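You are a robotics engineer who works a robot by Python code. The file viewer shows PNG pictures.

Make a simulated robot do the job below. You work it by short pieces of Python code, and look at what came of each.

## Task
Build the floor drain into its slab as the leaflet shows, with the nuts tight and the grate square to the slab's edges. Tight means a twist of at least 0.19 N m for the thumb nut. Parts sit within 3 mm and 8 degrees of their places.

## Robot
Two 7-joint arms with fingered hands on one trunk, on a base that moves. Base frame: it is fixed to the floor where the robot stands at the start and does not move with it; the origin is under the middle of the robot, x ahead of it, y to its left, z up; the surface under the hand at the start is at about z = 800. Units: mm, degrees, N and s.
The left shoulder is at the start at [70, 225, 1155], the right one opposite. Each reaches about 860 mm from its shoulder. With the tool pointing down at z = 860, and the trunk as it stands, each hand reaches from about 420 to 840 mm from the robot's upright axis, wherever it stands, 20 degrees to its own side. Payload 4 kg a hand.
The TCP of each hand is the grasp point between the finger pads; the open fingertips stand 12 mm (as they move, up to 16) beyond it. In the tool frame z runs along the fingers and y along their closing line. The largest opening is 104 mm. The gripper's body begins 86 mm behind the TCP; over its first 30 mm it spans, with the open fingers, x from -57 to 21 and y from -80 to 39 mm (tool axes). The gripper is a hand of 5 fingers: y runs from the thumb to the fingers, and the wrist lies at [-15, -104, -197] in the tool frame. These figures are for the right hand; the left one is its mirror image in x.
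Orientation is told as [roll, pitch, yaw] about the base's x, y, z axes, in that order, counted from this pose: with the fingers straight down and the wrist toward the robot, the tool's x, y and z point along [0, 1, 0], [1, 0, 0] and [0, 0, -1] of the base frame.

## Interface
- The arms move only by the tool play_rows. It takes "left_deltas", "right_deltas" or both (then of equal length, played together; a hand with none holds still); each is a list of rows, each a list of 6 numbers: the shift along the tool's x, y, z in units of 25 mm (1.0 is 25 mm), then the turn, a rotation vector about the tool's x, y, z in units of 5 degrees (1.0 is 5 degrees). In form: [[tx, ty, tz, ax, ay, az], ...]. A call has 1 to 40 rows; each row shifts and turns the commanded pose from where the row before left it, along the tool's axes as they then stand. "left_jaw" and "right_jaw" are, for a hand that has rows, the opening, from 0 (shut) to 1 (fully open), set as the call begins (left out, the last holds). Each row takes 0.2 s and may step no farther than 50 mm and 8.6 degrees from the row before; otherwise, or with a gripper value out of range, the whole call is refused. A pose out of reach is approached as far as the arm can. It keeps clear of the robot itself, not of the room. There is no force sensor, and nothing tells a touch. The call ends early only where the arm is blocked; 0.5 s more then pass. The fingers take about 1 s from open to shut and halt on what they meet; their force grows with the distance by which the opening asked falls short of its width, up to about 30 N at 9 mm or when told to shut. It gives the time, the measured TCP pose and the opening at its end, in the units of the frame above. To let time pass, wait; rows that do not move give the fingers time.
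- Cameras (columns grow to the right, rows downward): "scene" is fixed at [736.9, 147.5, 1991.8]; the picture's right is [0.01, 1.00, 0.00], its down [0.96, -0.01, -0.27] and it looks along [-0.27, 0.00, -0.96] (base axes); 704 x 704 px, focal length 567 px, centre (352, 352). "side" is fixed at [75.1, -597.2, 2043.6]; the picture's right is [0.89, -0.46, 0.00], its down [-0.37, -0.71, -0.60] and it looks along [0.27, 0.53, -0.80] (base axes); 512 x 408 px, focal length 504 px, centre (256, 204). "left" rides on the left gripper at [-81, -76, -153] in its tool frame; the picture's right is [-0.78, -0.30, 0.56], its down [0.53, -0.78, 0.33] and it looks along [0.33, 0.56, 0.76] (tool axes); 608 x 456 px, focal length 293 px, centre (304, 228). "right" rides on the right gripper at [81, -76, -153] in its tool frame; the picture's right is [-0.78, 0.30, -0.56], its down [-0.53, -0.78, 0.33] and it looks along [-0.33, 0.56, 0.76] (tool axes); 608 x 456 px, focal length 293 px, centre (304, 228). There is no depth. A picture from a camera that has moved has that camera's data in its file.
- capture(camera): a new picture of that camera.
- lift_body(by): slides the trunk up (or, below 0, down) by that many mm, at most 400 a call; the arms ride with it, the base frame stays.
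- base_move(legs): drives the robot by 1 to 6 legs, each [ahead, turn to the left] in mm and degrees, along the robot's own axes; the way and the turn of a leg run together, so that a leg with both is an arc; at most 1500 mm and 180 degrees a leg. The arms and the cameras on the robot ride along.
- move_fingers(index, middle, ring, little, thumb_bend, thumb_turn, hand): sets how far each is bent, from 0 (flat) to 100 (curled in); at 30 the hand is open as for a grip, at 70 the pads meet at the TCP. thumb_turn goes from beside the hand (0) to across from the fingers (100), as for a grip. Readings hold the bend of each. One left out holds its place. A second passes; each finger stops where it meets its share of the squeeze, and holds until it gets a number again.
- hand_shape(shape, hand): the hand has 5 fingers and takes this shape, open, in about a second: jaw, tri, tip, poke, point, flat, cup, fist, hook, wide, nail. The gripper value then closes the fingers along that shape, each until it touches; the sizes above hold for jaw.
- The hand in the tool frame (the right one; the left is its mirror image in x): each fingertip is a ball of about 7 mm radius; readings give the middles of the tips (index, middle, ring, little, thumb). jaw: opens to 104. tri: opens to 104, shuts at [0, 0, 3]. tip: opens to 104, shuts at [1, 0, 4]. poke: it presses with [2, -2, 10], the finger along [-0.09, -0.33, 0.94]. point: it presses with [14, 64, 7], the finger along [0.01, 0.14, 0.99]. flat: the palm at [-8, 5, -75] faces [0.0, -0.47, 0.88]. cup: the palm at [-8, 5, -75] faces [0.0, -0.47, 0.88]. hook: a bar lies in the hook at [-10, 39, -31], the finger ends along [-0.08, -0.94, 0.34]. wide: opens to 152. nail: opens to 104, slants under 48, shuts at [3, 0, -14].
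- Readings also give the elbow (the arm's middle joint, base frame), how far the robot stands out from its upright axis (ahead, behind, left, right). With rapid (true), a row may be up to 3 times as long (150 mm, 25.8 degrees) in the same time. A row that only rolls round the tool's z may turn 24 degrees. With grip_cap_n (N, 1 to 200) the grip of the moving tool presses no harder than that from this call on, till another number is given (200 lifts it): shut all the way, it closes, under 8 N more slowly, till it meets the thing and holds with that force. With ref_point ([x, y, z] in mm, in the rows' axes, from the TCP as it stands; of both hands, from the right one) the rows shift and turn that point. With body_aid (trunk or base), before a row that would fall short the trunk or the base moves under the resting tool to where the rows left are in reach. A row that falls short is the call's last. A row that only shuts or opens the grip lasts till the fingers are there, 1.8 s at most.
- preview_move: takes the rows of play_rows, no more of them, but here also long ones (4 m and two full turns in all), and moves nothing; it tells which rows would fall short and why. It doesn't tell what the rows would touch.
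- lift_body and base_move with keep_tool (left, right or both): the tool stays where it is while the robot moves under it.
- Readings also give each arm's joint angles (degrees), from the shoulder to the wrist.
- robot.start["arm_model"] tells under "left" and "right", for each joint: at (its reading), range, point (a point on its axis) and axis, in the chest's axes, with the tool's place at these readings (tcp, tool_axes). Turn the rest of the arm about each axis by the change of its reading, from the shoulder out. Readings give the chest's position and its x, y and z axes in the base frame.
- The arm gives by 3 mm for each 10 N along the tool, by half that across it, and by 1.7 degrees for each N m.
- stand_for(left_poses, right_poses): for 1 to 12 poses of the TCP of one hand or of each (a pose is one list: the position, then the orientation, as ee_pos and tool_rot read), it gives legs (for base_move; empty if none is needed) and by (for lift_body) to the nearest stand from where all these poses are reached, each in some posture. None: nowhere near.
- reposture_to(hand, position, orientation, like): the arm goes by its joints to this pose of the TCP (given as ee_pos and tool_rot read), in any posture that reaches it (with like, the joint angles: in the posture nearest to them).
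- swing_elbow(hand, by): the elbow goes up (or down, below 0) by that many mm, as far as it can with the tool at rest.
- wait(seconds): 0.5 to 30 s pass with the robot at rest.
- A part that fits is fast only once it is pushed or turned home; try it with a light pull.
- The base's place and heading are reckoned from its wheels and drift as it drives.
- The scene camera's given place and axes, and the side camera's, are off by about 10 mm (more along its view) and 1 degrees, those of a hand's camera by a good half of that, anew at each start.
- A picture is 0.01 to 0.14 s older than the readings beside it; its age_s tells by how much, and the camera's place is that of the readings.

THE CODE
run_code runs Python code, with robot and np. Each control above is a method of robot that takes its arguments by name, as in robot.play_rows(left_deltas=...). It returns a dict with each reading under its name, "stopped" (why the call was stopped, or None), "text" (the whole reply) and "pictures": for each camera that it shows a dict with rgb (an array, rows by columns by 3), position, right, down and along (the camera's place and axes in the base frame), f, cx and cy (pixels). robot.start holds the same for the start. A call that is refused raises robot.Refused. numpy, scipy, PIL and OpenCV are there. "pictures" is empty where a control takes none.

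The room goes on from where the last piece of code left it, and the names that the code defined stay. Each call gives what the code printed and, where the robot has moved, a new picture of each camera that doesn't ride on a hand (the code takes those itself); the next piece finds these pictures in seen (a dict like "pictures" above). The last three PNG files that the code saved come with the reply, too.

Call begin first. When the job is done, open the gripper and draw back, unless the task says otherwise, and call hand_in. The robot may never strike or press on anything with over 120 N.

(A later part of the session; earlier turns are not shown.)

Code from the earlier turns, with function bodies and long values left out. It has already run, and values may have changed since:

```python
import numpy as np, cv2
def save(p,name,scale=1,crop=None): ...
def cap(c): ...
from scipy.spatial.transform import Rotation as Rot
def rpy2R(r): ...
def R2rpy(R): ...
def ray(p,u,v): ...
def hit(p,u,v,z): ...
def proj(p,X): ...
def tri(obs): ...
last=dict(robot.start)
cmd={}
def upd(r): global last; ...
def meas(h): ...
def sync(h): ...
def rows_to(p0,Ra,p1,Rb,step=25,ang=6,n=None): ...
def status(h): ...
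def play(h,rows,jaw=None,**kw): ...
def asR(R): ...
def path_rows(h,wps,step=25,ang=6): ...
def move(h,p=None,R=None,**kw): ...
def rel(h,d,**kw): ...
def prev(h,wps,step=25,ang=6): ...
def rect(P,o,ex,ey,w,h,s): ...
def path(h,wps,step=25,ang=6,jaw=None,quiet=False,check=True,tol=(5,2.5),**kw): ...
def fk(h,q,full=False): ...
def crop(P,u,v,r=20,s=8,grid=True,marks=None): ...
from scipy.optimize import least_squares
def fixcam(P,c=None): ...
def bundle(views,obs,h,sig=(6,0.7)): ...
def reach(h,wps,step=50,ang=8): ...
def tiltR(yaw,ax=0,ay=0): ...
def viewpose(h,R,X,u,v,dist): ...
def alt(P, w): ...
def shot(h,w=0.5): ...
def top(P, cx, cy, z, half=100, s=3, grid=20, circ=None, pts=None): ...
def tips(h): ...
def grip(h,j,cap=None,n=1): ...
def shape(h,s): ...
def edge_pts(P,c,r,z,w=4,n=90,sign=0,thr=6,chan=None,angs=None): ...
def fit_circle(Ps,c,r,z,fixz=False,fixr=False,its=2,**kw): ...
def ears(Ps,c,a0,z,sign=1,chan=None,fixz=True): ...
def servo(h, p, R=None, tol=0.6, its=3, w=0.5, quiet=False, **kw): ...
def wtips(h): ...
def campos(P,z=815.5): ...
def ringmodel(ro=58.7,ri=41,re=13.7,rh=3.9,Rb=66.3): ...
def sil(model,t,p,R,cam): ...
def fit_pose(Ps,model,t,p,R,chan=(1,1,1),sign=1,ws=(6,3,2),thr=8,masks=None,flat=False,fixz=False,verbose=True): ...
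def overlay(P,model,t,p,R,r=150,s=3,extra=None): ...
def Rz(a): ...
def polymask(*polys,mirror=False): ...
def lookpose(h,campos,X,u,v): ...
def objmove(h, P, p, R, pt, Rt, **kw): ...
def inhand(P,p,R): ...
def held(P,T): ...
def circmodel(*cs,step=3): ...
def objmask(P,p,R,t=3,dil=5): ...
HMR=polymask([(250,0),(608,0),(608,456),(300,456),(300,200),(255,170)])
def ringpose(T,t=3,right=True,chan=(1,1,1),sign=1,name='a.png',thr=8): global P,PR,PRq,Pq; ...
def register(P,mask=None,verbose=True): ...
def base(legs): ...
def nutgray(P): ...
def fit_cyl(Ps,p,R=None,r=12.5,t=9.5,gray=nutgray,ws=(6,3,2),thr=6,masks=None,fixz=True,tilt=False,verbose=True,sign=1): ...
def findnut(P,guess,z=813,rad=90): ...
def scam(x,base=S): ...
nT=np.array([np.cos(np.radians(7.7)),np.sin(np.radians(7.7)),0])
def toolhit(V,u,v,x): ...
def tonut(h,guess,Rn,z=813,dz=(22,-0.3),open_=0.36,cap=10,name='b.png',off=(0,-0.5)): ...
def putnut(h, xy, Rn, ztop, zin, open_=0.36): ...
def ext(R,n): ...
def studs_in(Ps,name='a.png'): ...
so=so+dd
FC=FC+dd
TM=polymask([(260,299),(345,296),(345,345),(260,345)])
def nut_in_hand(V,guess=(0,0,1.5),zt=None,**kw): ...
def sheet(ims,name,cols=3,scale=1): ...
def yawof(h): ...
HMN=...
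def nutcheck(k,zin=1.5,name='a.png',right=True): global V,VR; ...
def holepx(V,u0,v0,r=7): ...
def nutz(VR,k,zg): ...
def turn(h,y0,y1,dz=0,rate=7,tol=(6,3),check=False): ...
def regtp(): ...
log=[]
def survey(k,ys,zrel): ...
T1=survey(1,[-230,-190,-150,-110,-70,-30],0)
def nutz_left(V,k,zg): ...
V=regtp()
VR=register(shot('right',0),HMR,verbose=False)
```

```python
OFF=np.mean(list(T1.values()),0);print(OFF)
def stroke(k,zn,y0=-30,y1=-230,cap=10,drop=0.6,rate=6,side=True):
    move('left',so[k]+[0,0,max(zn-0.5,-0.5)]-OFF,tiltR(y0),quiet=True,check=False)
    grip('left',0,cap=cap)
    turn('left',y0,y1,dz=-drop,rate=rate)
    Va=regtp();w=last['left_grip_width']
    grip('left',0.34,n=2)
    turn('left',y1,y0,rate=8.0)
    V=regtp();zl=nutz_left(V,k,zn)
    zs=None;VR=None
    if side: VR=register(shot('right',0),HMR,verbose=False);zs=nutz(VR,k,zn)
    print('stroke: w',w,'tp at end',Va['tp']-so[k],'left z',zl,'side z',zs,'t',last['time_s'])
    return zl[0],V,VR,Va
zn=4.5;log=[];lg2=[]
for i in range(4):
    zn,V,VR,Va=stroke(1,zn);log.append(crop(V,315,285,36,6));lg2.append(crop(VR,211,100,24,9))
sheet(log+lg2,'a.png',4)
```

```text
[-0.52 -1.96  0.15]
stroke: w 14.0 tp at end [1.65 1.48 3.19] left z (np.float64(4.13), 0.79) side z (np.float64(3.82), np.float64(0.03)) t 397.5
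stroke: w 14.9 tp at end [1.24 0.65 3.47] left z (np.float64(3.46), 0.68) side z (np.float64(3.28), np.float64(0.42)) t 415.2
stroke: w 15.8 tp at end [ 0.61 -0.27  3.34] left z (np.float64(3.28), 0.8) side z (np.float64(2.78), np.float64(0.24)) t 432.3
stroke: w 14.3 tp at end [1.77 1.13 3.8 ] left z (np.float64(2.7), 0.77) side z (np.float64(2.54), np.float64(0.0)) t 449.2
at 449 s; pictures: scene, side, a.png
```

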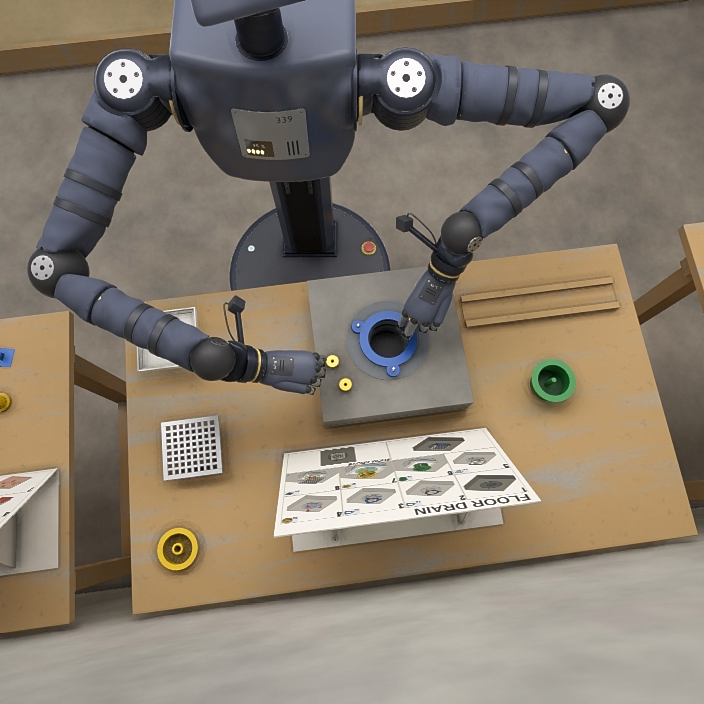

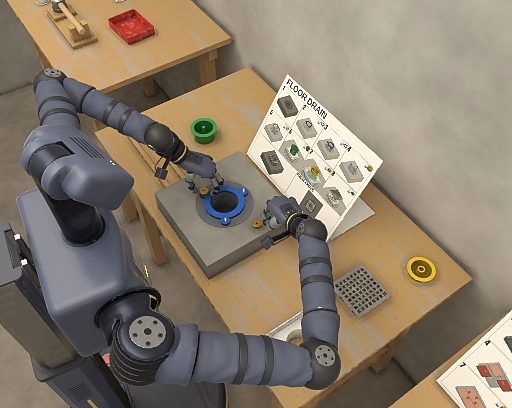

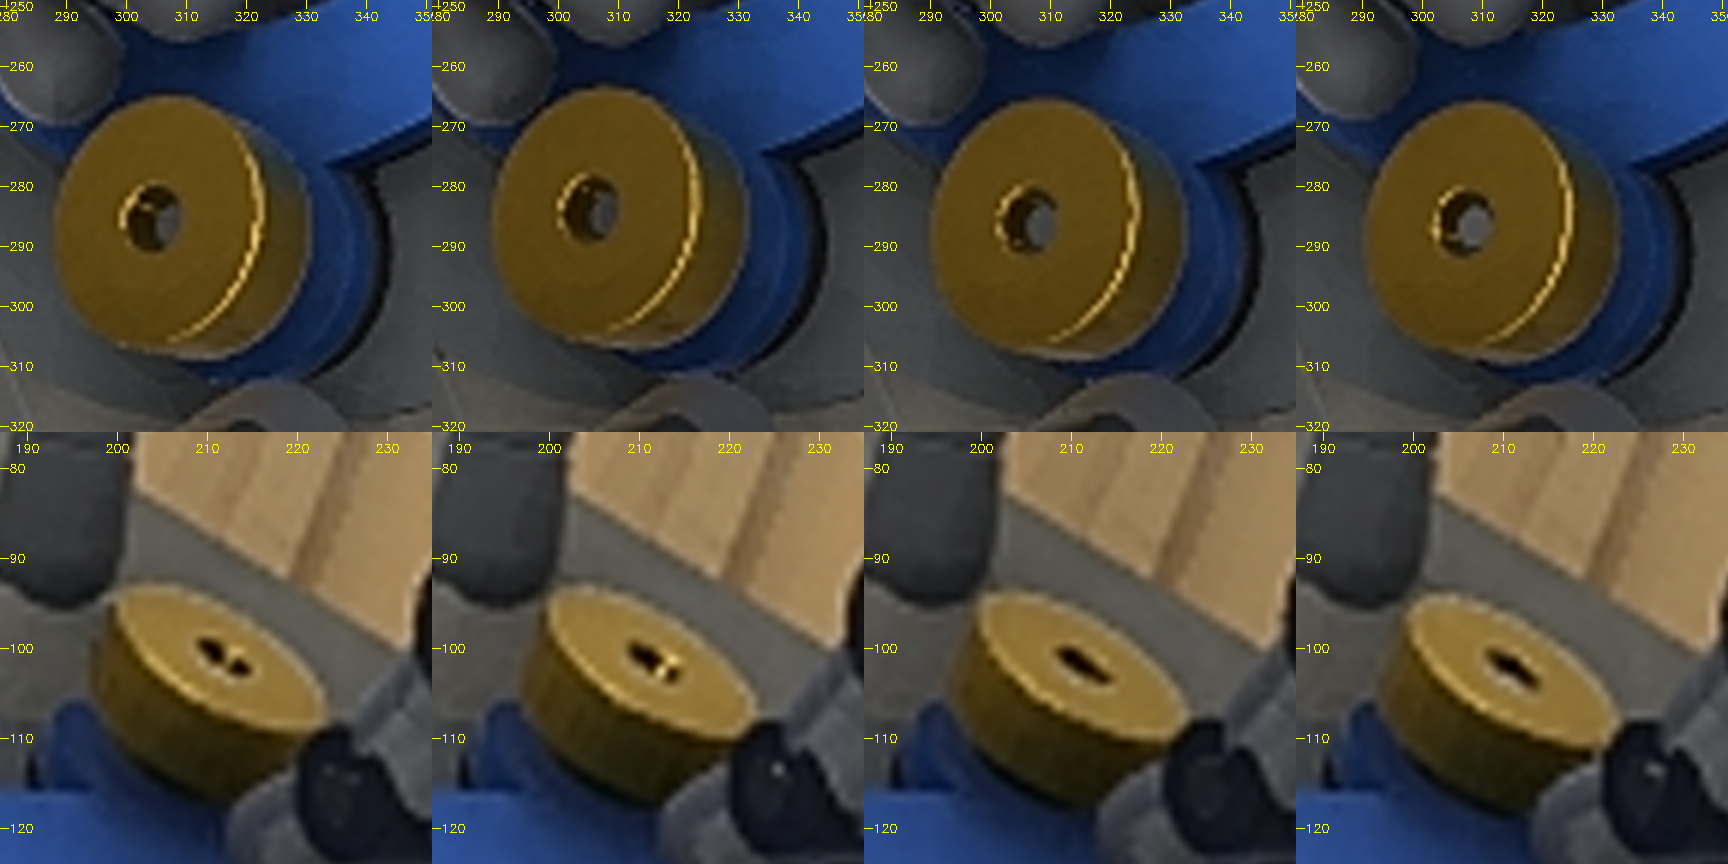

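```python
log=[];lg2=[]
for i in range(4):
    zn,V,VR,Va=stroke(1,zn);log.append(crop(V,315,285,36,6));lg2.append(crop(VR,211,100,24,9))
sheet(log+lg2,'a.png',4);print(last['chest position'],last['left_joint angles'])
```

```text
stroke: w 17.1 tp at end [1.53 0.79 4.03] left z (np.float64(2.12), 0.79) side z (np.float64(2.08), np.float64(0.12)) t 466.5
stroke: w 17.1 tp at end [0.42 0.45 3.55] left z (np.float64(1.66), 0.67) side z (np.float64(1.6), np.float64(0.07)) t 483.6
stroke: w 16.9 tp at end [-0.36 -1.33  4.26] left z (np.float64(1.43), 0.72) side z (np.float64(1.32), np.float64(0.9)) t 500.3
left t=509.6 pos [359.8 256.9 903.4] rot [0.6, 0.3, 130.6] err [-5.72 -6.66  5.78] [-0.62  0.26  0.6 ] w 11.4 stop None
time_s: 509.6
left_ee_pos: [359.8, 256.9, 903.4]
left_tool_rot: [0.6, 0.3, 130.6]
left_grip_width: 11.4
left_shape: tri
left_bend: [60.0, 72.0, 100.0, 100.0, 65.0, 100.0]
left_fingertips: [[-10.6, 17.5, 5.7], [9.6, 4.2, -0.3], [24.9, -5.0, -64.9], [37.2, -4.7, -69.4], [0.9, -13.6, 2.5]]
left_joint angles: [87.7, 46.6, -101.5, 116.1, 96.7, -113.1, -157.7]
left_elbow: [297.3, 451.0, 1163.1]
right_ee
Traceback (most recent call last):
  File "code68", line 4, in <module>
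    zn,V,VR,Va=stroke(1,zn);log.append(crop(V,315,285,36,6));lg2.append(crop(VR,211,100,24,9))
               ~~~~~~^^^^^^
  File "code67", line 6, in stroke
    turn('left',y0,y1,dz=-drop,rate=rate)
    ~~~~^^^^^^^^^^^^^^^^^^^^^^^^^^^^^^^^^
  File "code65", line 5, in turn
    return path(h,wps,step=25,ang=rate+0.5,quiet=True,tol=tol,check=check)
  File "code7", line 16, in path
    print(r['text'][:400]);sync(h); raise RuntimeError('stopped/off: '+str(r['stopped']))
                                    ^^^^^^^^^^^^^^^^^^^^^^^^^^^^^^^^^^^^^^^^^^^^^^^^^^^^^
RuntimeError: stopped/off: None
at 510 s; pictures: scene, side
```

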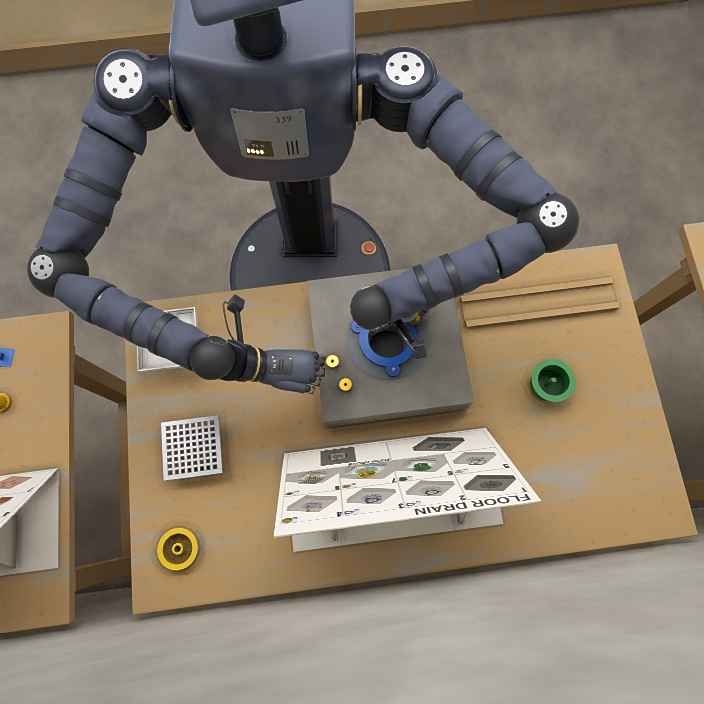

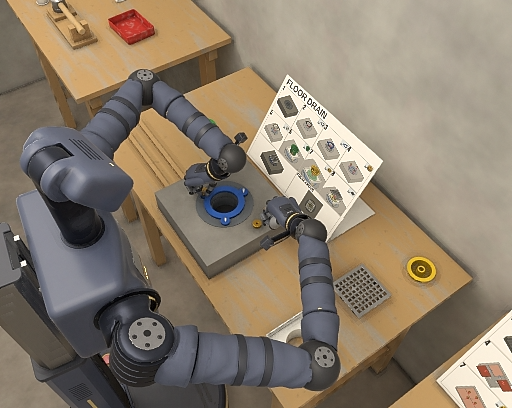

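```python
Vb=shot('left',0);VRb=shot('right',0)
grip('left',0.36,n=3)
upd(robot.wait(seconds=0.5));sync('left');status('left');tips('left')
V=regtp();VR=register(shot('right',0),HMR);print(V['tp']-so[1],nutz_left(V,1,1),nutz(VR,1,1))
sheet([crop(Vb,315,285,60,6),crop(V,315,285,60,6),crop(VRb,211,100,30,12),crop(VR,211,100,30,12)],'a.png',2)
```

```text
left t=512.0 pos [365.1 261.  900.1] rot [-0.2, 0.3, 130.6] err [0. 0. 0.] [0. 0. 0.] w 39.1 stop None
tri w 39.1 bend [56.0, 56.0, 95.0, 96.0, 54.0, 100.0]
[[-8.3, 26.9, 4.1], [7.6, 25.7, 3.6], [24.6, -6.9, -56.5], [35.5, -9.1, -61.6], [0.2, -27.0, 2.1]]
reg [ 0.84 -1.04 -0.91] [144] 0.27
[ 0.79 -0.36  4.81] (np.float64(1.21), 0.5) (np.float64(1.54), np.float64(0.3))
at 513 s; pictures: scene, side, a.png
```

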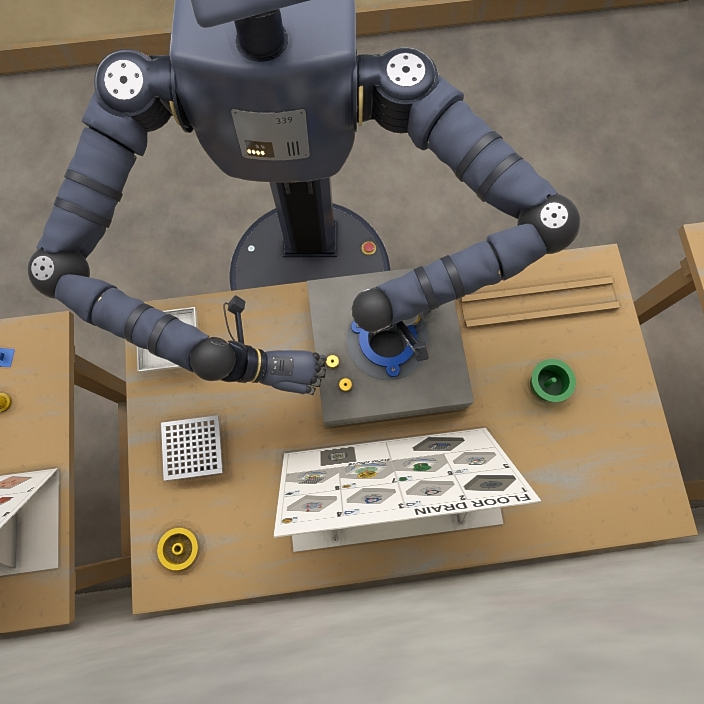

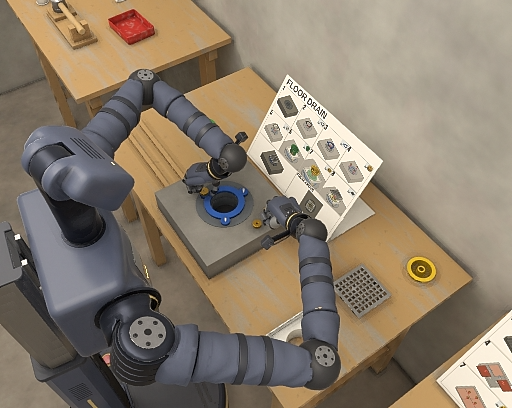

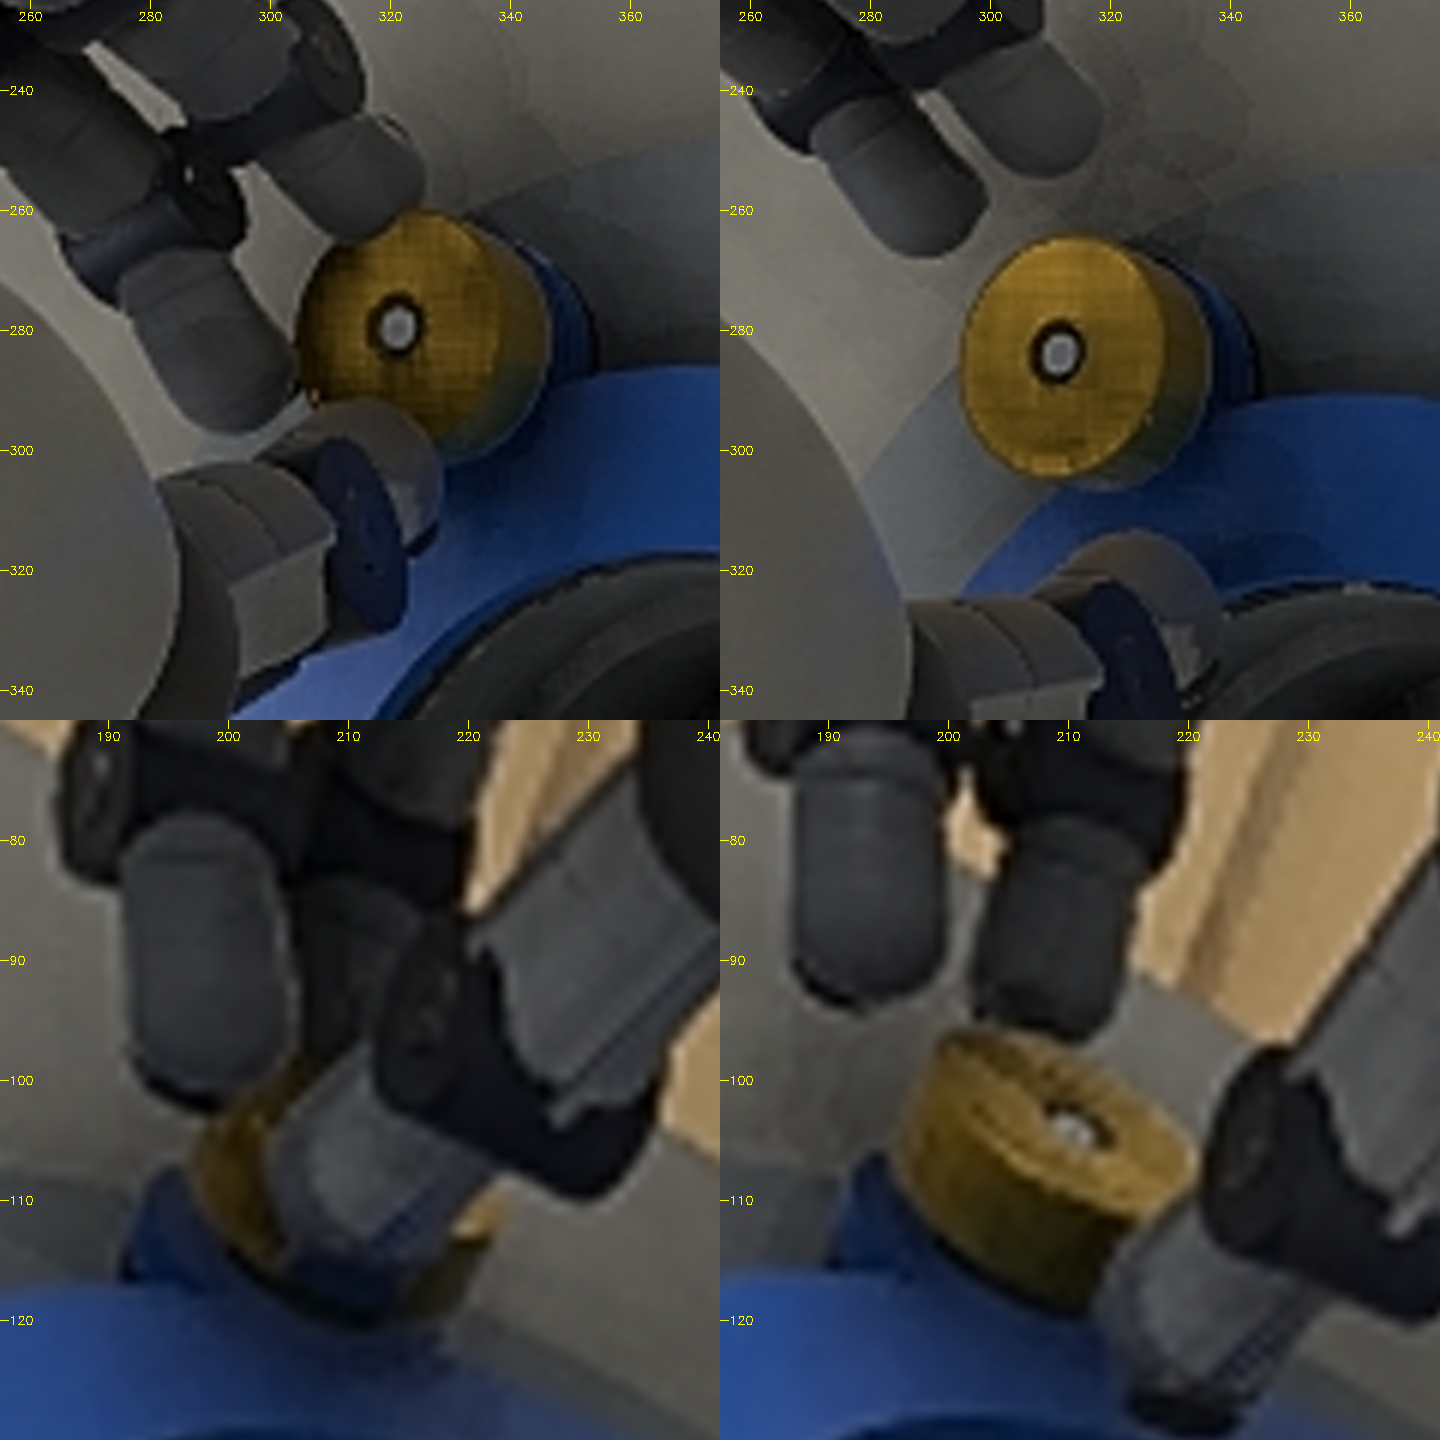

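```python
LTL=np.array([725.2,436,1064.]);LTR=np.array([779.3,16.9,1064.]);LBL=np.array([577,413.5,803.])
def depth_pts(P,uv):
    d=P['along']+np.outer((uv[:,0]-P['cx'])/P['f'],P['right'])+np.outer((uv[:,1]-P['cy'])/P['f'],P['down']);o=P['position']
    T=np.full(len(uv),np.inf);tY=np.cross([0,0,1],nT)
    for z,c,hx,hy in ((880,FC,145,145),(800,np.array([545,250,0]),310,550)):
        t=(z-o[2])/d[:,2];X=o+d*t[:,None]-c;ok=(t>0)&(np.abs(X@nT)<hx)&(np.abs(X@tY)<hy);T=np.where(ok,np.minimum(T,t),T)
    e1=LTR-LTL;e2=LBL-LTL;n=np.cross(e1,e2);t=((LTL-o)@n)/(d@n);X=o+d*t[:,None]-LTL
    a=X@e1/(e1@e1);b=X@e2/(e2@e2);ok=(t>0)&(a>0)&(a<1)&(b>0)&(b<1);T=np.where(ok,np.minimum(T,t),T)
    good=np.isfinite(T);return o+d*np.where(good,T,1000)[:,None],good
HMW=cv2.dilate(polymask([(0,150),(230,150),(305,175),(340,235),(350,275),(355,345),(310,385),(280,410),(180,410),(150,456),(0,456)]).astype(np.uint8),np.ones((21,21),np.uint8))>0
def relmotion(A,B,verbose=False):
    ga,gb=[cv2.cvtColor(np.asarray(Q['rgb']).astype(np.uint8),cv2.COLOR_RGB2GRAY) for Q in (A,B)]
    gb=np.clip(gb*(ga.mean()/gb.mean()),0,255).astype(np.uint8)
    f=cv2.goodFeaturesToTrack(ga,500,0.01,5,mask=(~HMW).astype(np.uint8),blockSize=5)
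    g,st,er=cv2.calcOpticalFlowPyrLK(ga,gb,f,None,winSize=(13,13),maxLevel=2)
    f=f[st[:,0]>0,0]+.5;g=g[st[:,0]>0,0]+.5;X,good=depth_pts(A,f);X=X[good];g=g[good]
    def cam(x):
        Rr=Rot.from_rotvec(np.radians(x[3:])).as_matrix();Q=dict(A);Q['position']=A['tp']+x[:3]+Rr@(A['position']-A['tp'])
        for k in ('right','down','along'): Q[k]=Rr@A[k]
        return Q
    s=least_squares(lambda x:np.ravel(proj(cam(x),X)-g),np.zeros(6),loss='cauchy',f_scale=0.2)
    if verbose: print(len(g),np.median(np.abs(s.fun)))
    return s.x
def centre(k,zrel,yaw=None,tol=0.6,its=3):
    for i in range(its):
        V=regtp();d=so[k]+[0,0,zrel]-V['tR']@np.array([0,0.3,0])-V['tp']
        if np.linalg.norm(d)<tol: break
        rel('left',d,step=2,quiet=True,check=False,tol=(9,3))
    return V
turn('left',-229.4,-50,rate=8)
V=centre(1,0.3);print(V['tp']-so[1],nutz_left(V,1,1));status('left');save(V,'a.png',1.5)
grip('left',0,cap=10);A=shot('left');grip('left',0.34,n=2);B=shot('left');print('no turn',relmotion(B,A,True))
```

```text
[-0.07 -0.03  0.45] (np.float64(1.06), 0.92)
left t=521.0 pos [366.5 262.2 894.9] rot [-0.2, 0.2, -49.8] err [-0.02  0.44 -0.34] [0.02 0.28 0.2 ] w 39.1 stop None
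159 0.06386358639025502
no turn [-0.42  0.09  0.28  0.01  0.07 -0.07]
at 525 s; pictures: scene, side, a.png
```

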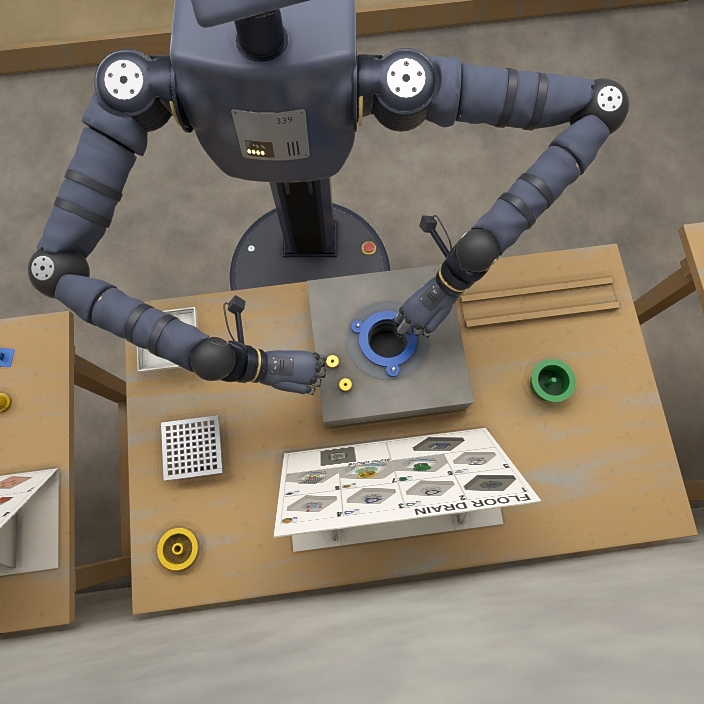

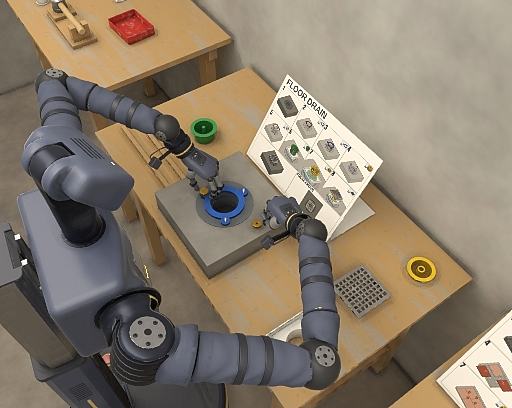

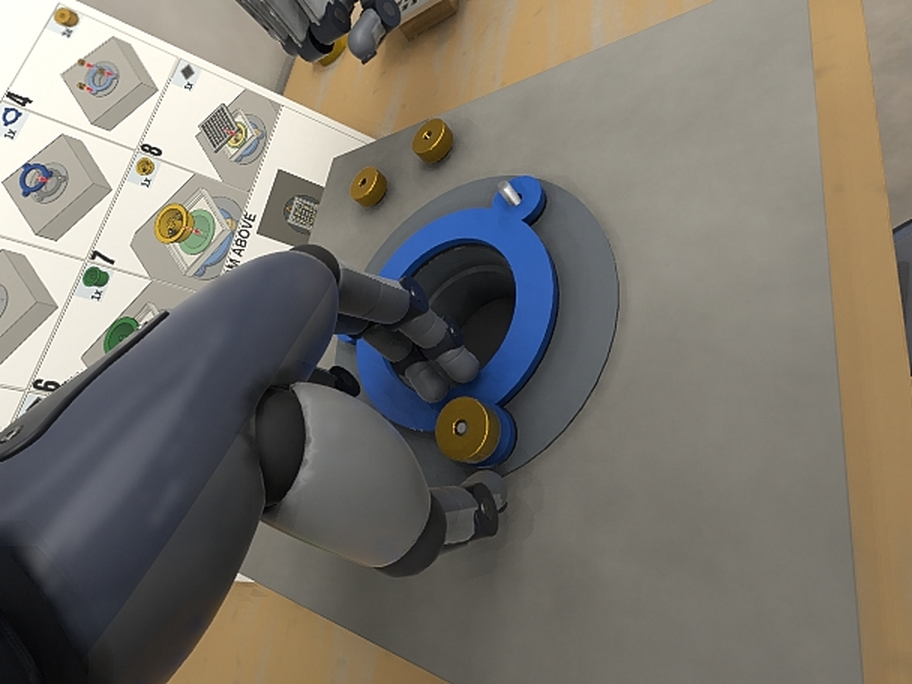

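```python
def twist(k,cap,y0=-35,dy=-25,zrel=0.3,rate=2.5):
    turn('left',yawof('left'),y0,rate=8) if abs(yawof('left')-y0)>0.1 else None
    centre(k,zrel)
    grip('left',0,cap=cap);upd(robot.wait(seconds=0.5));t0=np.array(last['left_fingertips'])[[0,1,4]]
    turn('left',y0,y0+dy,rate=rate,tol=(9,4))
    A=shot('left');t1=A['tips'][[0,1,4]]
    grip('left',0.34,n=2);B=shot('left');x=relmotion(B,A)
    print('cap',cap,'dy',dy,'held-free',x,'=> %.2f Nm'%(x[5]/1.7),'read',R2rpy(A['tR'])[2]-R2rpy(B['tR'])[2],'tips',(t1-t0).round(1).tolist(),'nut',nutz_left(register(B,HMN,verbose=False),k,1))
    return A,B,x
log=[]
for cap_,dy in ((10,-25),(10,-25),(10,-10)):
    A,B,x=twist(1,cap_,dy=dy);log+=[crop(A,315,285,45,5),crop(B,315,285,45,5)]
sheet(log[0::2]+log[1::2],'a.png',3)
```

```text
cap 10 dy -25 held-free [ 1.24  0.38 -0.39 -0.03 -0.09  0.13] => 0.08 Nm read 0.09366124010100663 tips [[0.0, 0.0, 0.0], [2.5, -3.8, 0.7], [2.8, 1.7, -0.9]] nut (np.float64(0.45), 0.76)
cap 10 dy -25 held-free [-1.76 -0.21  0.26 -0.1   0.1   0.05] => 0.03 Nm read 0.13695206563136253 tips [[-0.1, -1.9, 1.2], [2.0, -1.5, 2.0], [-2.0, 0.6, -0.7]] nut (np.float64(0.67), 0.73)
cap 10 dy -10 held-free [ 0.03  0.12  0.13 -0.01  0.05  0.06] => 0.03 Nm read 0.09528536977183677 tips [[0.1, -1.1, 0.4], [0.0, -0.6, -1.0], [-0.3, 1.7, 0.4]] nut (np.float64(1.0), 0.83)
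at 556 s; pictures: scene, side, a.png
```

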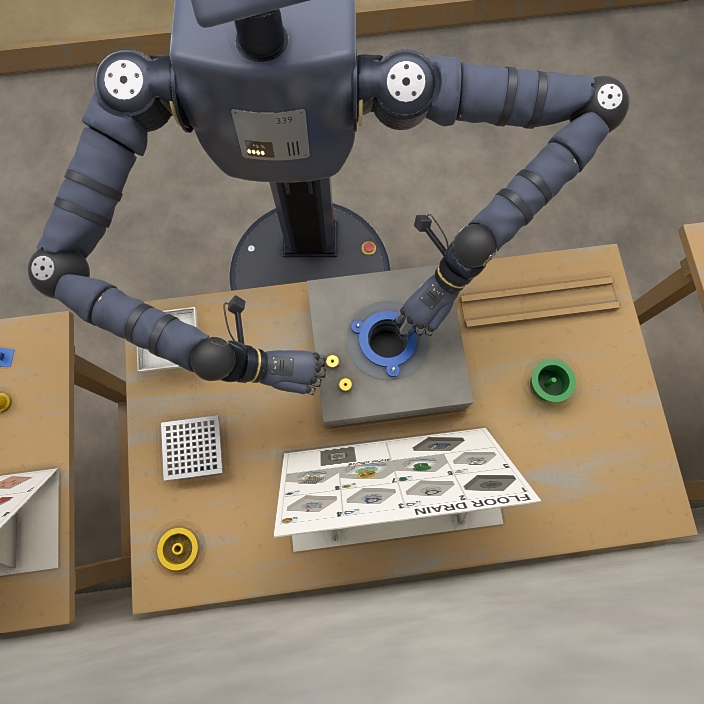

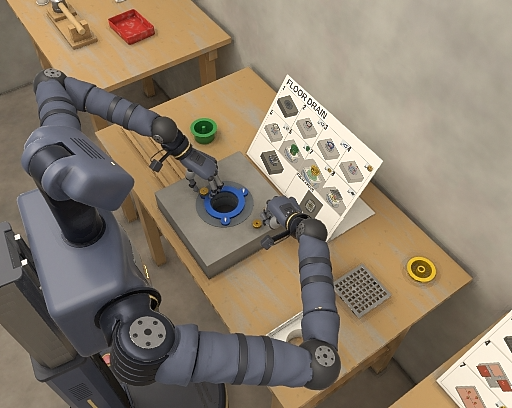

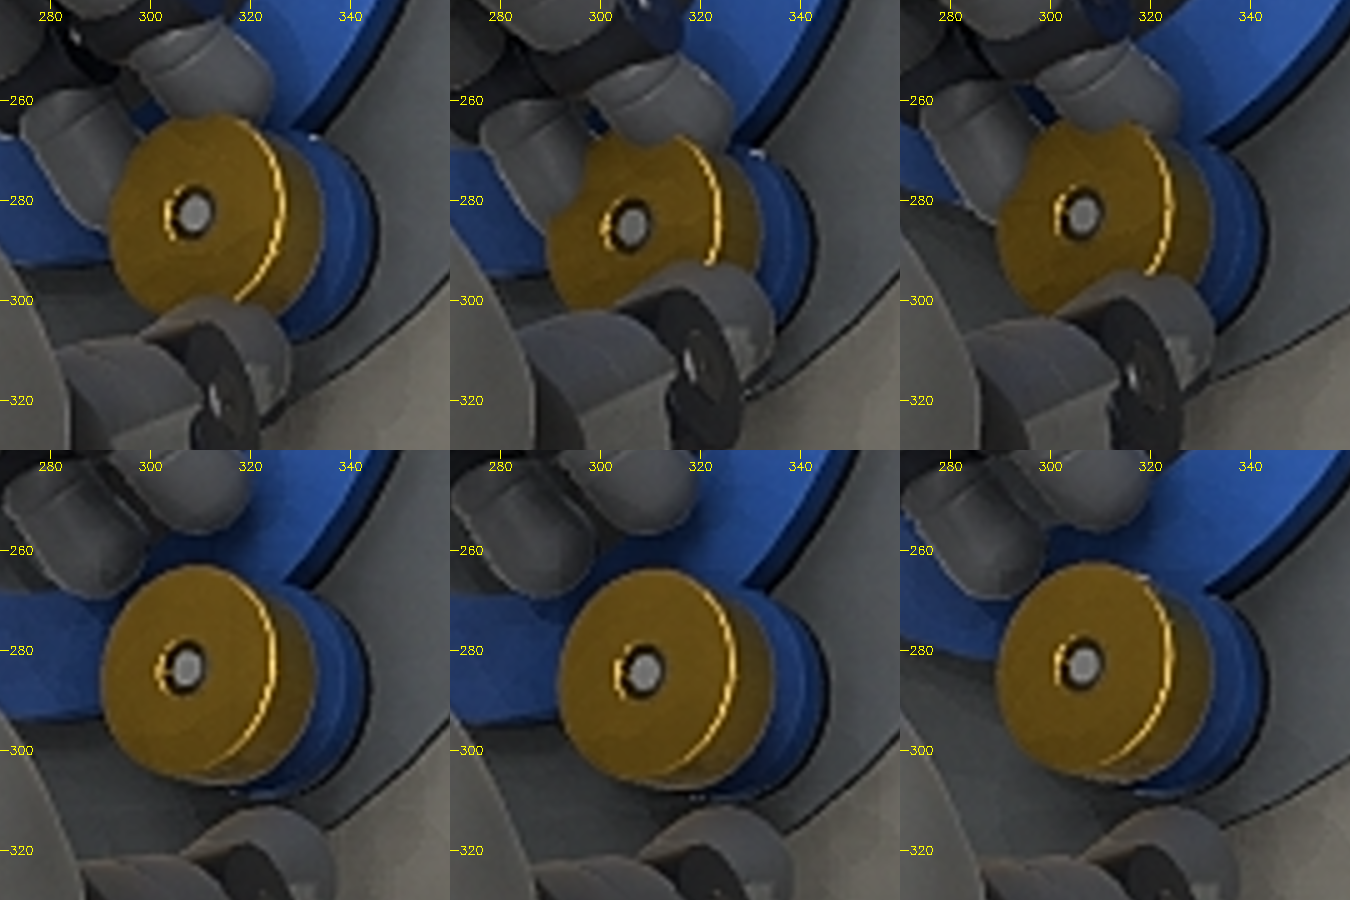

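```python
def twist(k,cap,y0=-35,dy=-25,zrel=0.3,rate=2.5,side=True):
    if abs(yawof('left')-y0)>0.1: turn('left',yawof('left'),y0,rate=8)
    V0=centre(k,zrel)
    grip('left',0,cap=cap);A0=shot('left');t0=A0['tips'][[0,1,4]]
    turn('left',y0,y0+dy,rate=rate,tol=(9,4))
    A=shot('left');t1=A['tips'][[0,1,4]];AR=shot('right',0) if side else None
    grip('left',0.34,n=2);B=shot('left');x=relmotion(B,A)
    print('cap',cap,'dy',dy,'start',V0['tp']-so[k],'held-free',x,'=> %.2f Nm'%(x[5]/1.7),'\n   tips',t0.tolist(),'->',t1.tolist(),'nut',nutz_left(register(B,HMN,verbose=False),k,1))
    return A0,A,B,AR,x
log=[[],[],[]]
for cap_,dy in ((20,-20),(30,-20),(30,-20)):
    A0,A,B,AR,x=twist(1,cap_,dy=dy,zrel=-0.3);log[0].append(crop(A0,315,285,45,5));log[1].append(crop(A,315,285,45,5));log[2].append(crop(AR,211,102,25,9))
sheet(sum(log,[]),'a.png',3)
```

```text
cap 20 dy -20 start [-0.68  0.21 -0.04] held-free [ 2.03 -6.4  -0.74 -0.37  0.1  -0.89] => -0.52 Nm 
   tips [[-9.7, 10.0, 4.3], [9.2, 7.6, 3.1], [-1.3, -14.2, 2.7]] -> [[-9.3, 7.2, 4.9], [9.0, -12.5, -6.2], [-3.6, -8.2, 1.8]] nut (np.float64(0.5), 0.71)
cap 30 dy -20 start [-0.16  0.06 -0.65] held-free [-0.51 -3.9   1.54 -0.11  0.21 -0.15] => -0.09 Nm 
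   tips [[-7.5, 11.7, 4.0], [13.0, 6.8, 0.5], [-3.8, -10.3, 1.9]] -> [[-8.9, 3.9, 3.9], [10.2, -12.4, -7.0], [-16.0, 11.4, -4.6]] nut (np.float64(0.84), 0.84)
cap 30 dy -20 start [-0.04  0.19 -0.4 ] held-free [-5.94 -0.2   0.85  0.07  0.56 -0.22] => -0.13 Nm 
   tips [[-8.7, 14.1, 2.5], [10.6, 9.0, 2.0], [-2.8, -10.1, 2.2]] -> [[-11.9, 9.9, 4.5], [9.6, -13.5, -6.9], [-13.1, 7.3, -2.5]] nut (np.float64(0.87), 0.92)
at 586 s; pictures: scene, side, a.png
```

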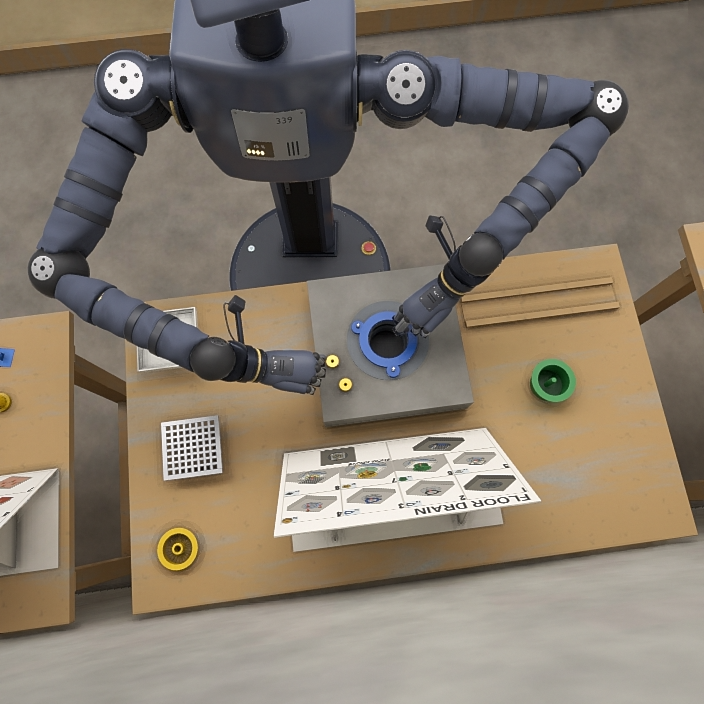

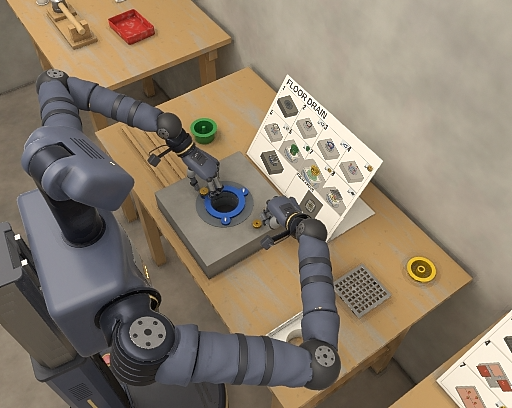

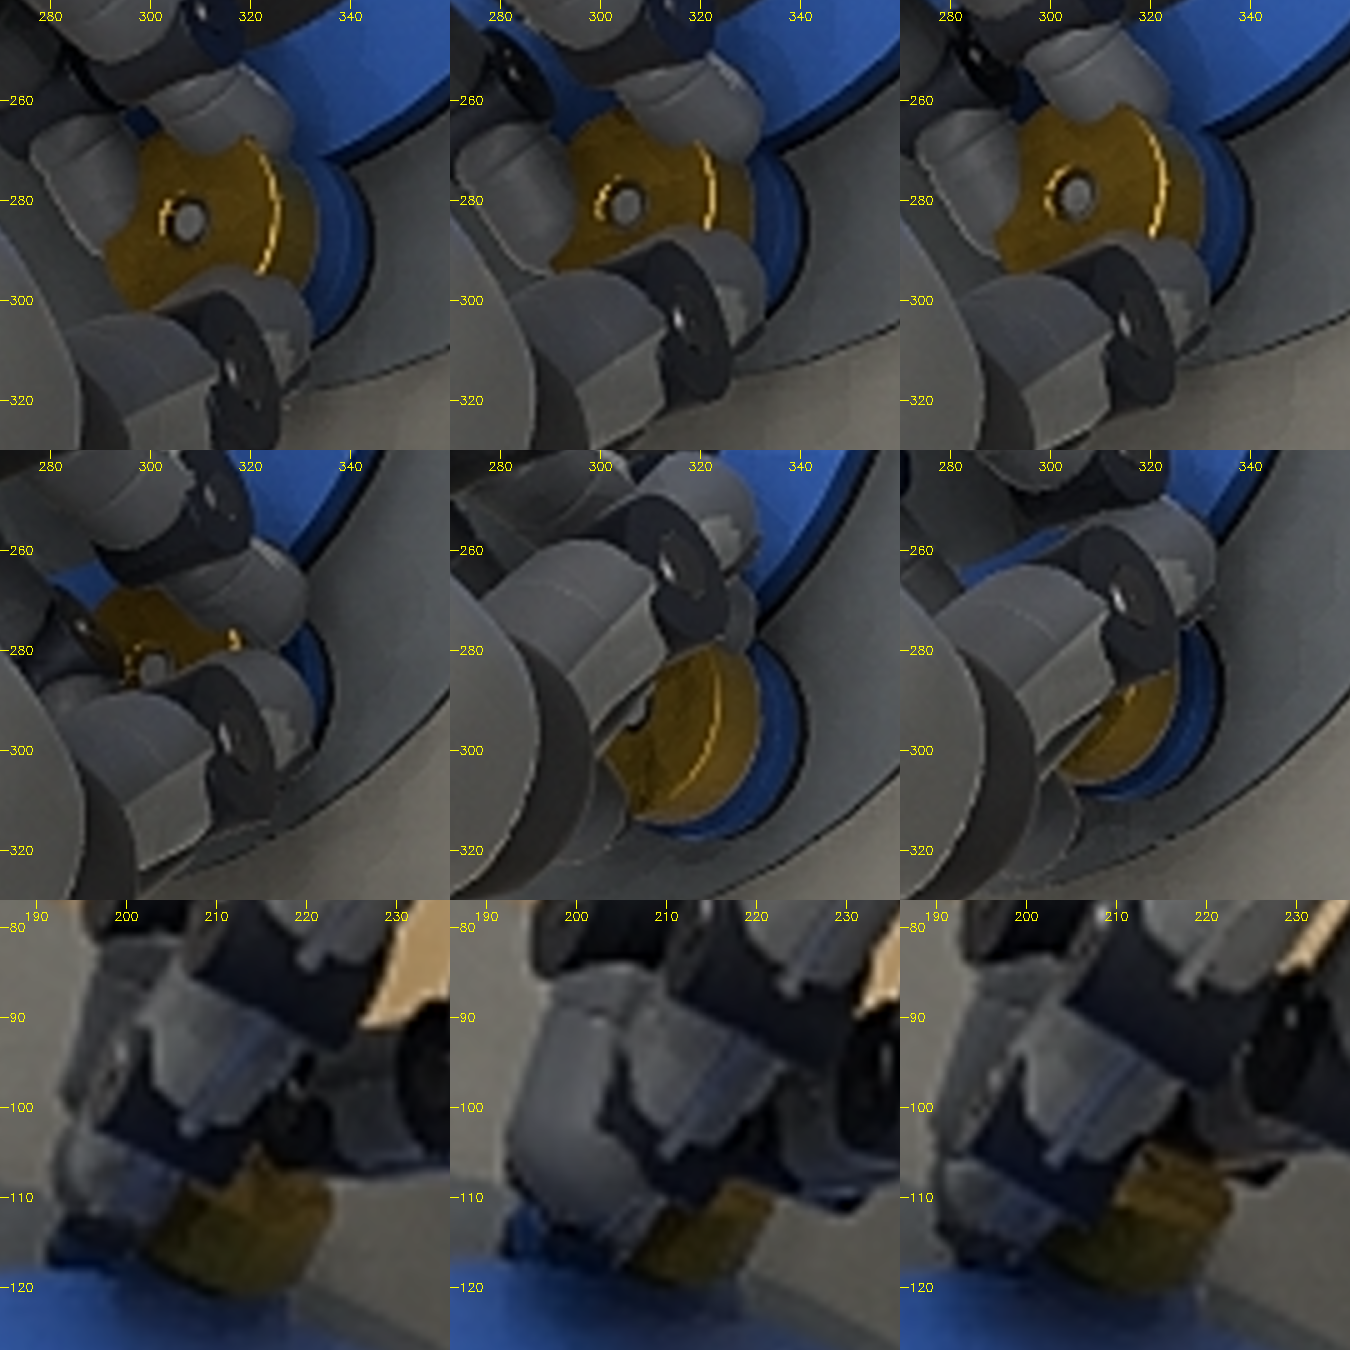

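```python
rel('left',[0,0,20],step=5,quiet=True)
shape('left','tip');grip('left',0.36,cap=5)
rel('left',[0,0,-20],step=5,quiet=True)
turn('left',yawof('left'),-40,rate=8)
V0=centre(1,0.0);print(V0['tp']-so[1],nutz_left(V0,1,1))
B=shot('left');log=[]
for c_ in (4,8,12,16,20):
    grip('left',0,cap=c_);A=shot('left');log.append(crop(A,315,285,45,4))
    print(c_,last['left_grip_width'],A['tips'][[0,4]].tolist(),last['left_bend'],relmotion(B,A))
    if abs(A['tips'][0,0])>4 or abs(A['tips'][4,0])>4: break
grip('left',0.36,n=2);A=shot('left');print(relmotion(B,A))
sheet(log,'a.png',5)
```

```text
[ 0.94 -0.13  0.31] (np.float64(0.84), 0.79)
4 18.4 [[0.7, 15.0, 4.6], [0.1, -16.2, 3.3]] [64.0, 98.0, 99.0, 100.0, 63.0, 100.0] [ 0.44  0.04 -0.1   0.    0.    0.02]
8 18.2 [[-1.1, 13.7, 4.6], [0.6, -16.1, 2.3]] [64.0, 100.0, 100.0, 100.0, 63.0, 100.0] [ 0.49  0.19 -0.16 -0.01 -0.03  0.06]
12 18.4 [[-0.3, 13.3, 4.7], [-0.4, -14.4, 1.9]] [64.0, 100.0, 100.0, 100.0, 63.0, 100.0] [ 0.62  0.23 -0.27 -0.01 -0.02  0.07]
16 16.5 [[-2.2, 13.1, 4.3], [-0.9, -15.1, 2.5]] [65.0, 100.0, 100.0, 100.0, 63.0, 100.0] [ 0.92  0.59 -0.26 -0.01 -0.05  0.14]
20 15.4 [[-1.2, 13.7, 3.8], [0.0, -15.0, 1.4]] [65.0, 100.0, 100.0, 100.0, 63.0, 100.0] [ 0.49  0.07 -0.21  0.   -0.02  0.02]
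[ 0.14  0.04 -0.   -0.   -0.01  0.  ]
at 605 s; pictures: scene, side, a.png
```

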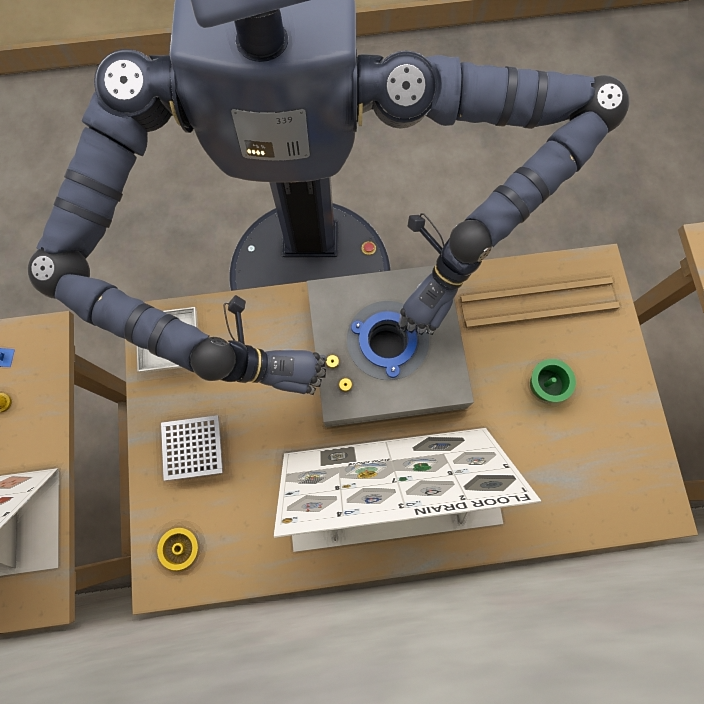

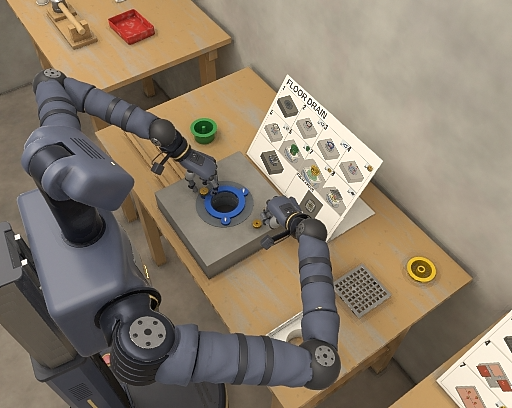

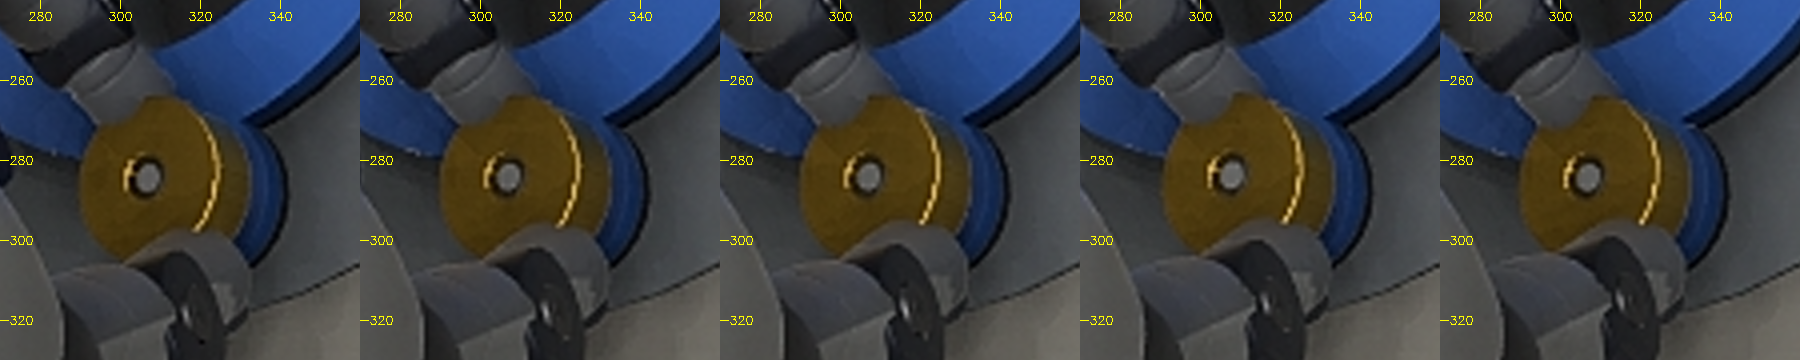

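```python
log=[[],[]]
for cap_,dy in ((20,-8),(20,-16),(20,-25)):
    A0,A,B,AR,x=twist(1,cap_,dy=dy,zrel=0.0,rate=2,side=False);log[0].append(crop(A0,315,285,45,5));log[1].append(crop(A,315,285,45,5))
sheet(sum(log,[]),'a.png',3)
```

```text
cap 20 dy -8 start [-0.4   0.53  0.43] held-free [0.85 0.83 0.69 0.02 0.01 0.  ] => 0.00 Nm 
   tips [[-1.2, 10.8, 3.5], [8.4, -3.0, -51.8], [1.1, -14.2, 3.4]] -> [[-1.2, 10.8, 3.5], [7.8, -1.6, -58.6], [-1.8, -13.9, 2.9]] nut (np.float64(0.94), 0.86)
cap 20 dy -16 start [-0.33 -0.07  0.38] held-free [ 1.   -0.48  1.61 -0.18 -0.17  0.09] => 0.05 Nm 
   tips [[-0.8, 9.8, 5.0], [8.0, -2.3, -54.9], [1.6, -14.4, 3.5]] -> [[-1.2, 11.2, 3.9], [7.8, -2.4, -59.1], [0.7, -13.7, 3.3]] nut (np.float64(0.75), 0.79)
cap 20 dy -25 start [-1.54 -0.3   0.19] held-free [10.74  0.62 -0.4   0.04 -0.82  0.51] => 0.30 Nm 
   tips [[-1.7, 4.1, 2.0], [8.5, -2.0, -52.2], [4.2, 10.0, -4.7]] -> [[-1.5, 4.4, 3.3], [8.7, 0.1, -56.6], [4.1, 9.8, -5.4]] nut (np.float64(0.9), 0.93)
at 636 s; pictures: scene, side, a.png
```

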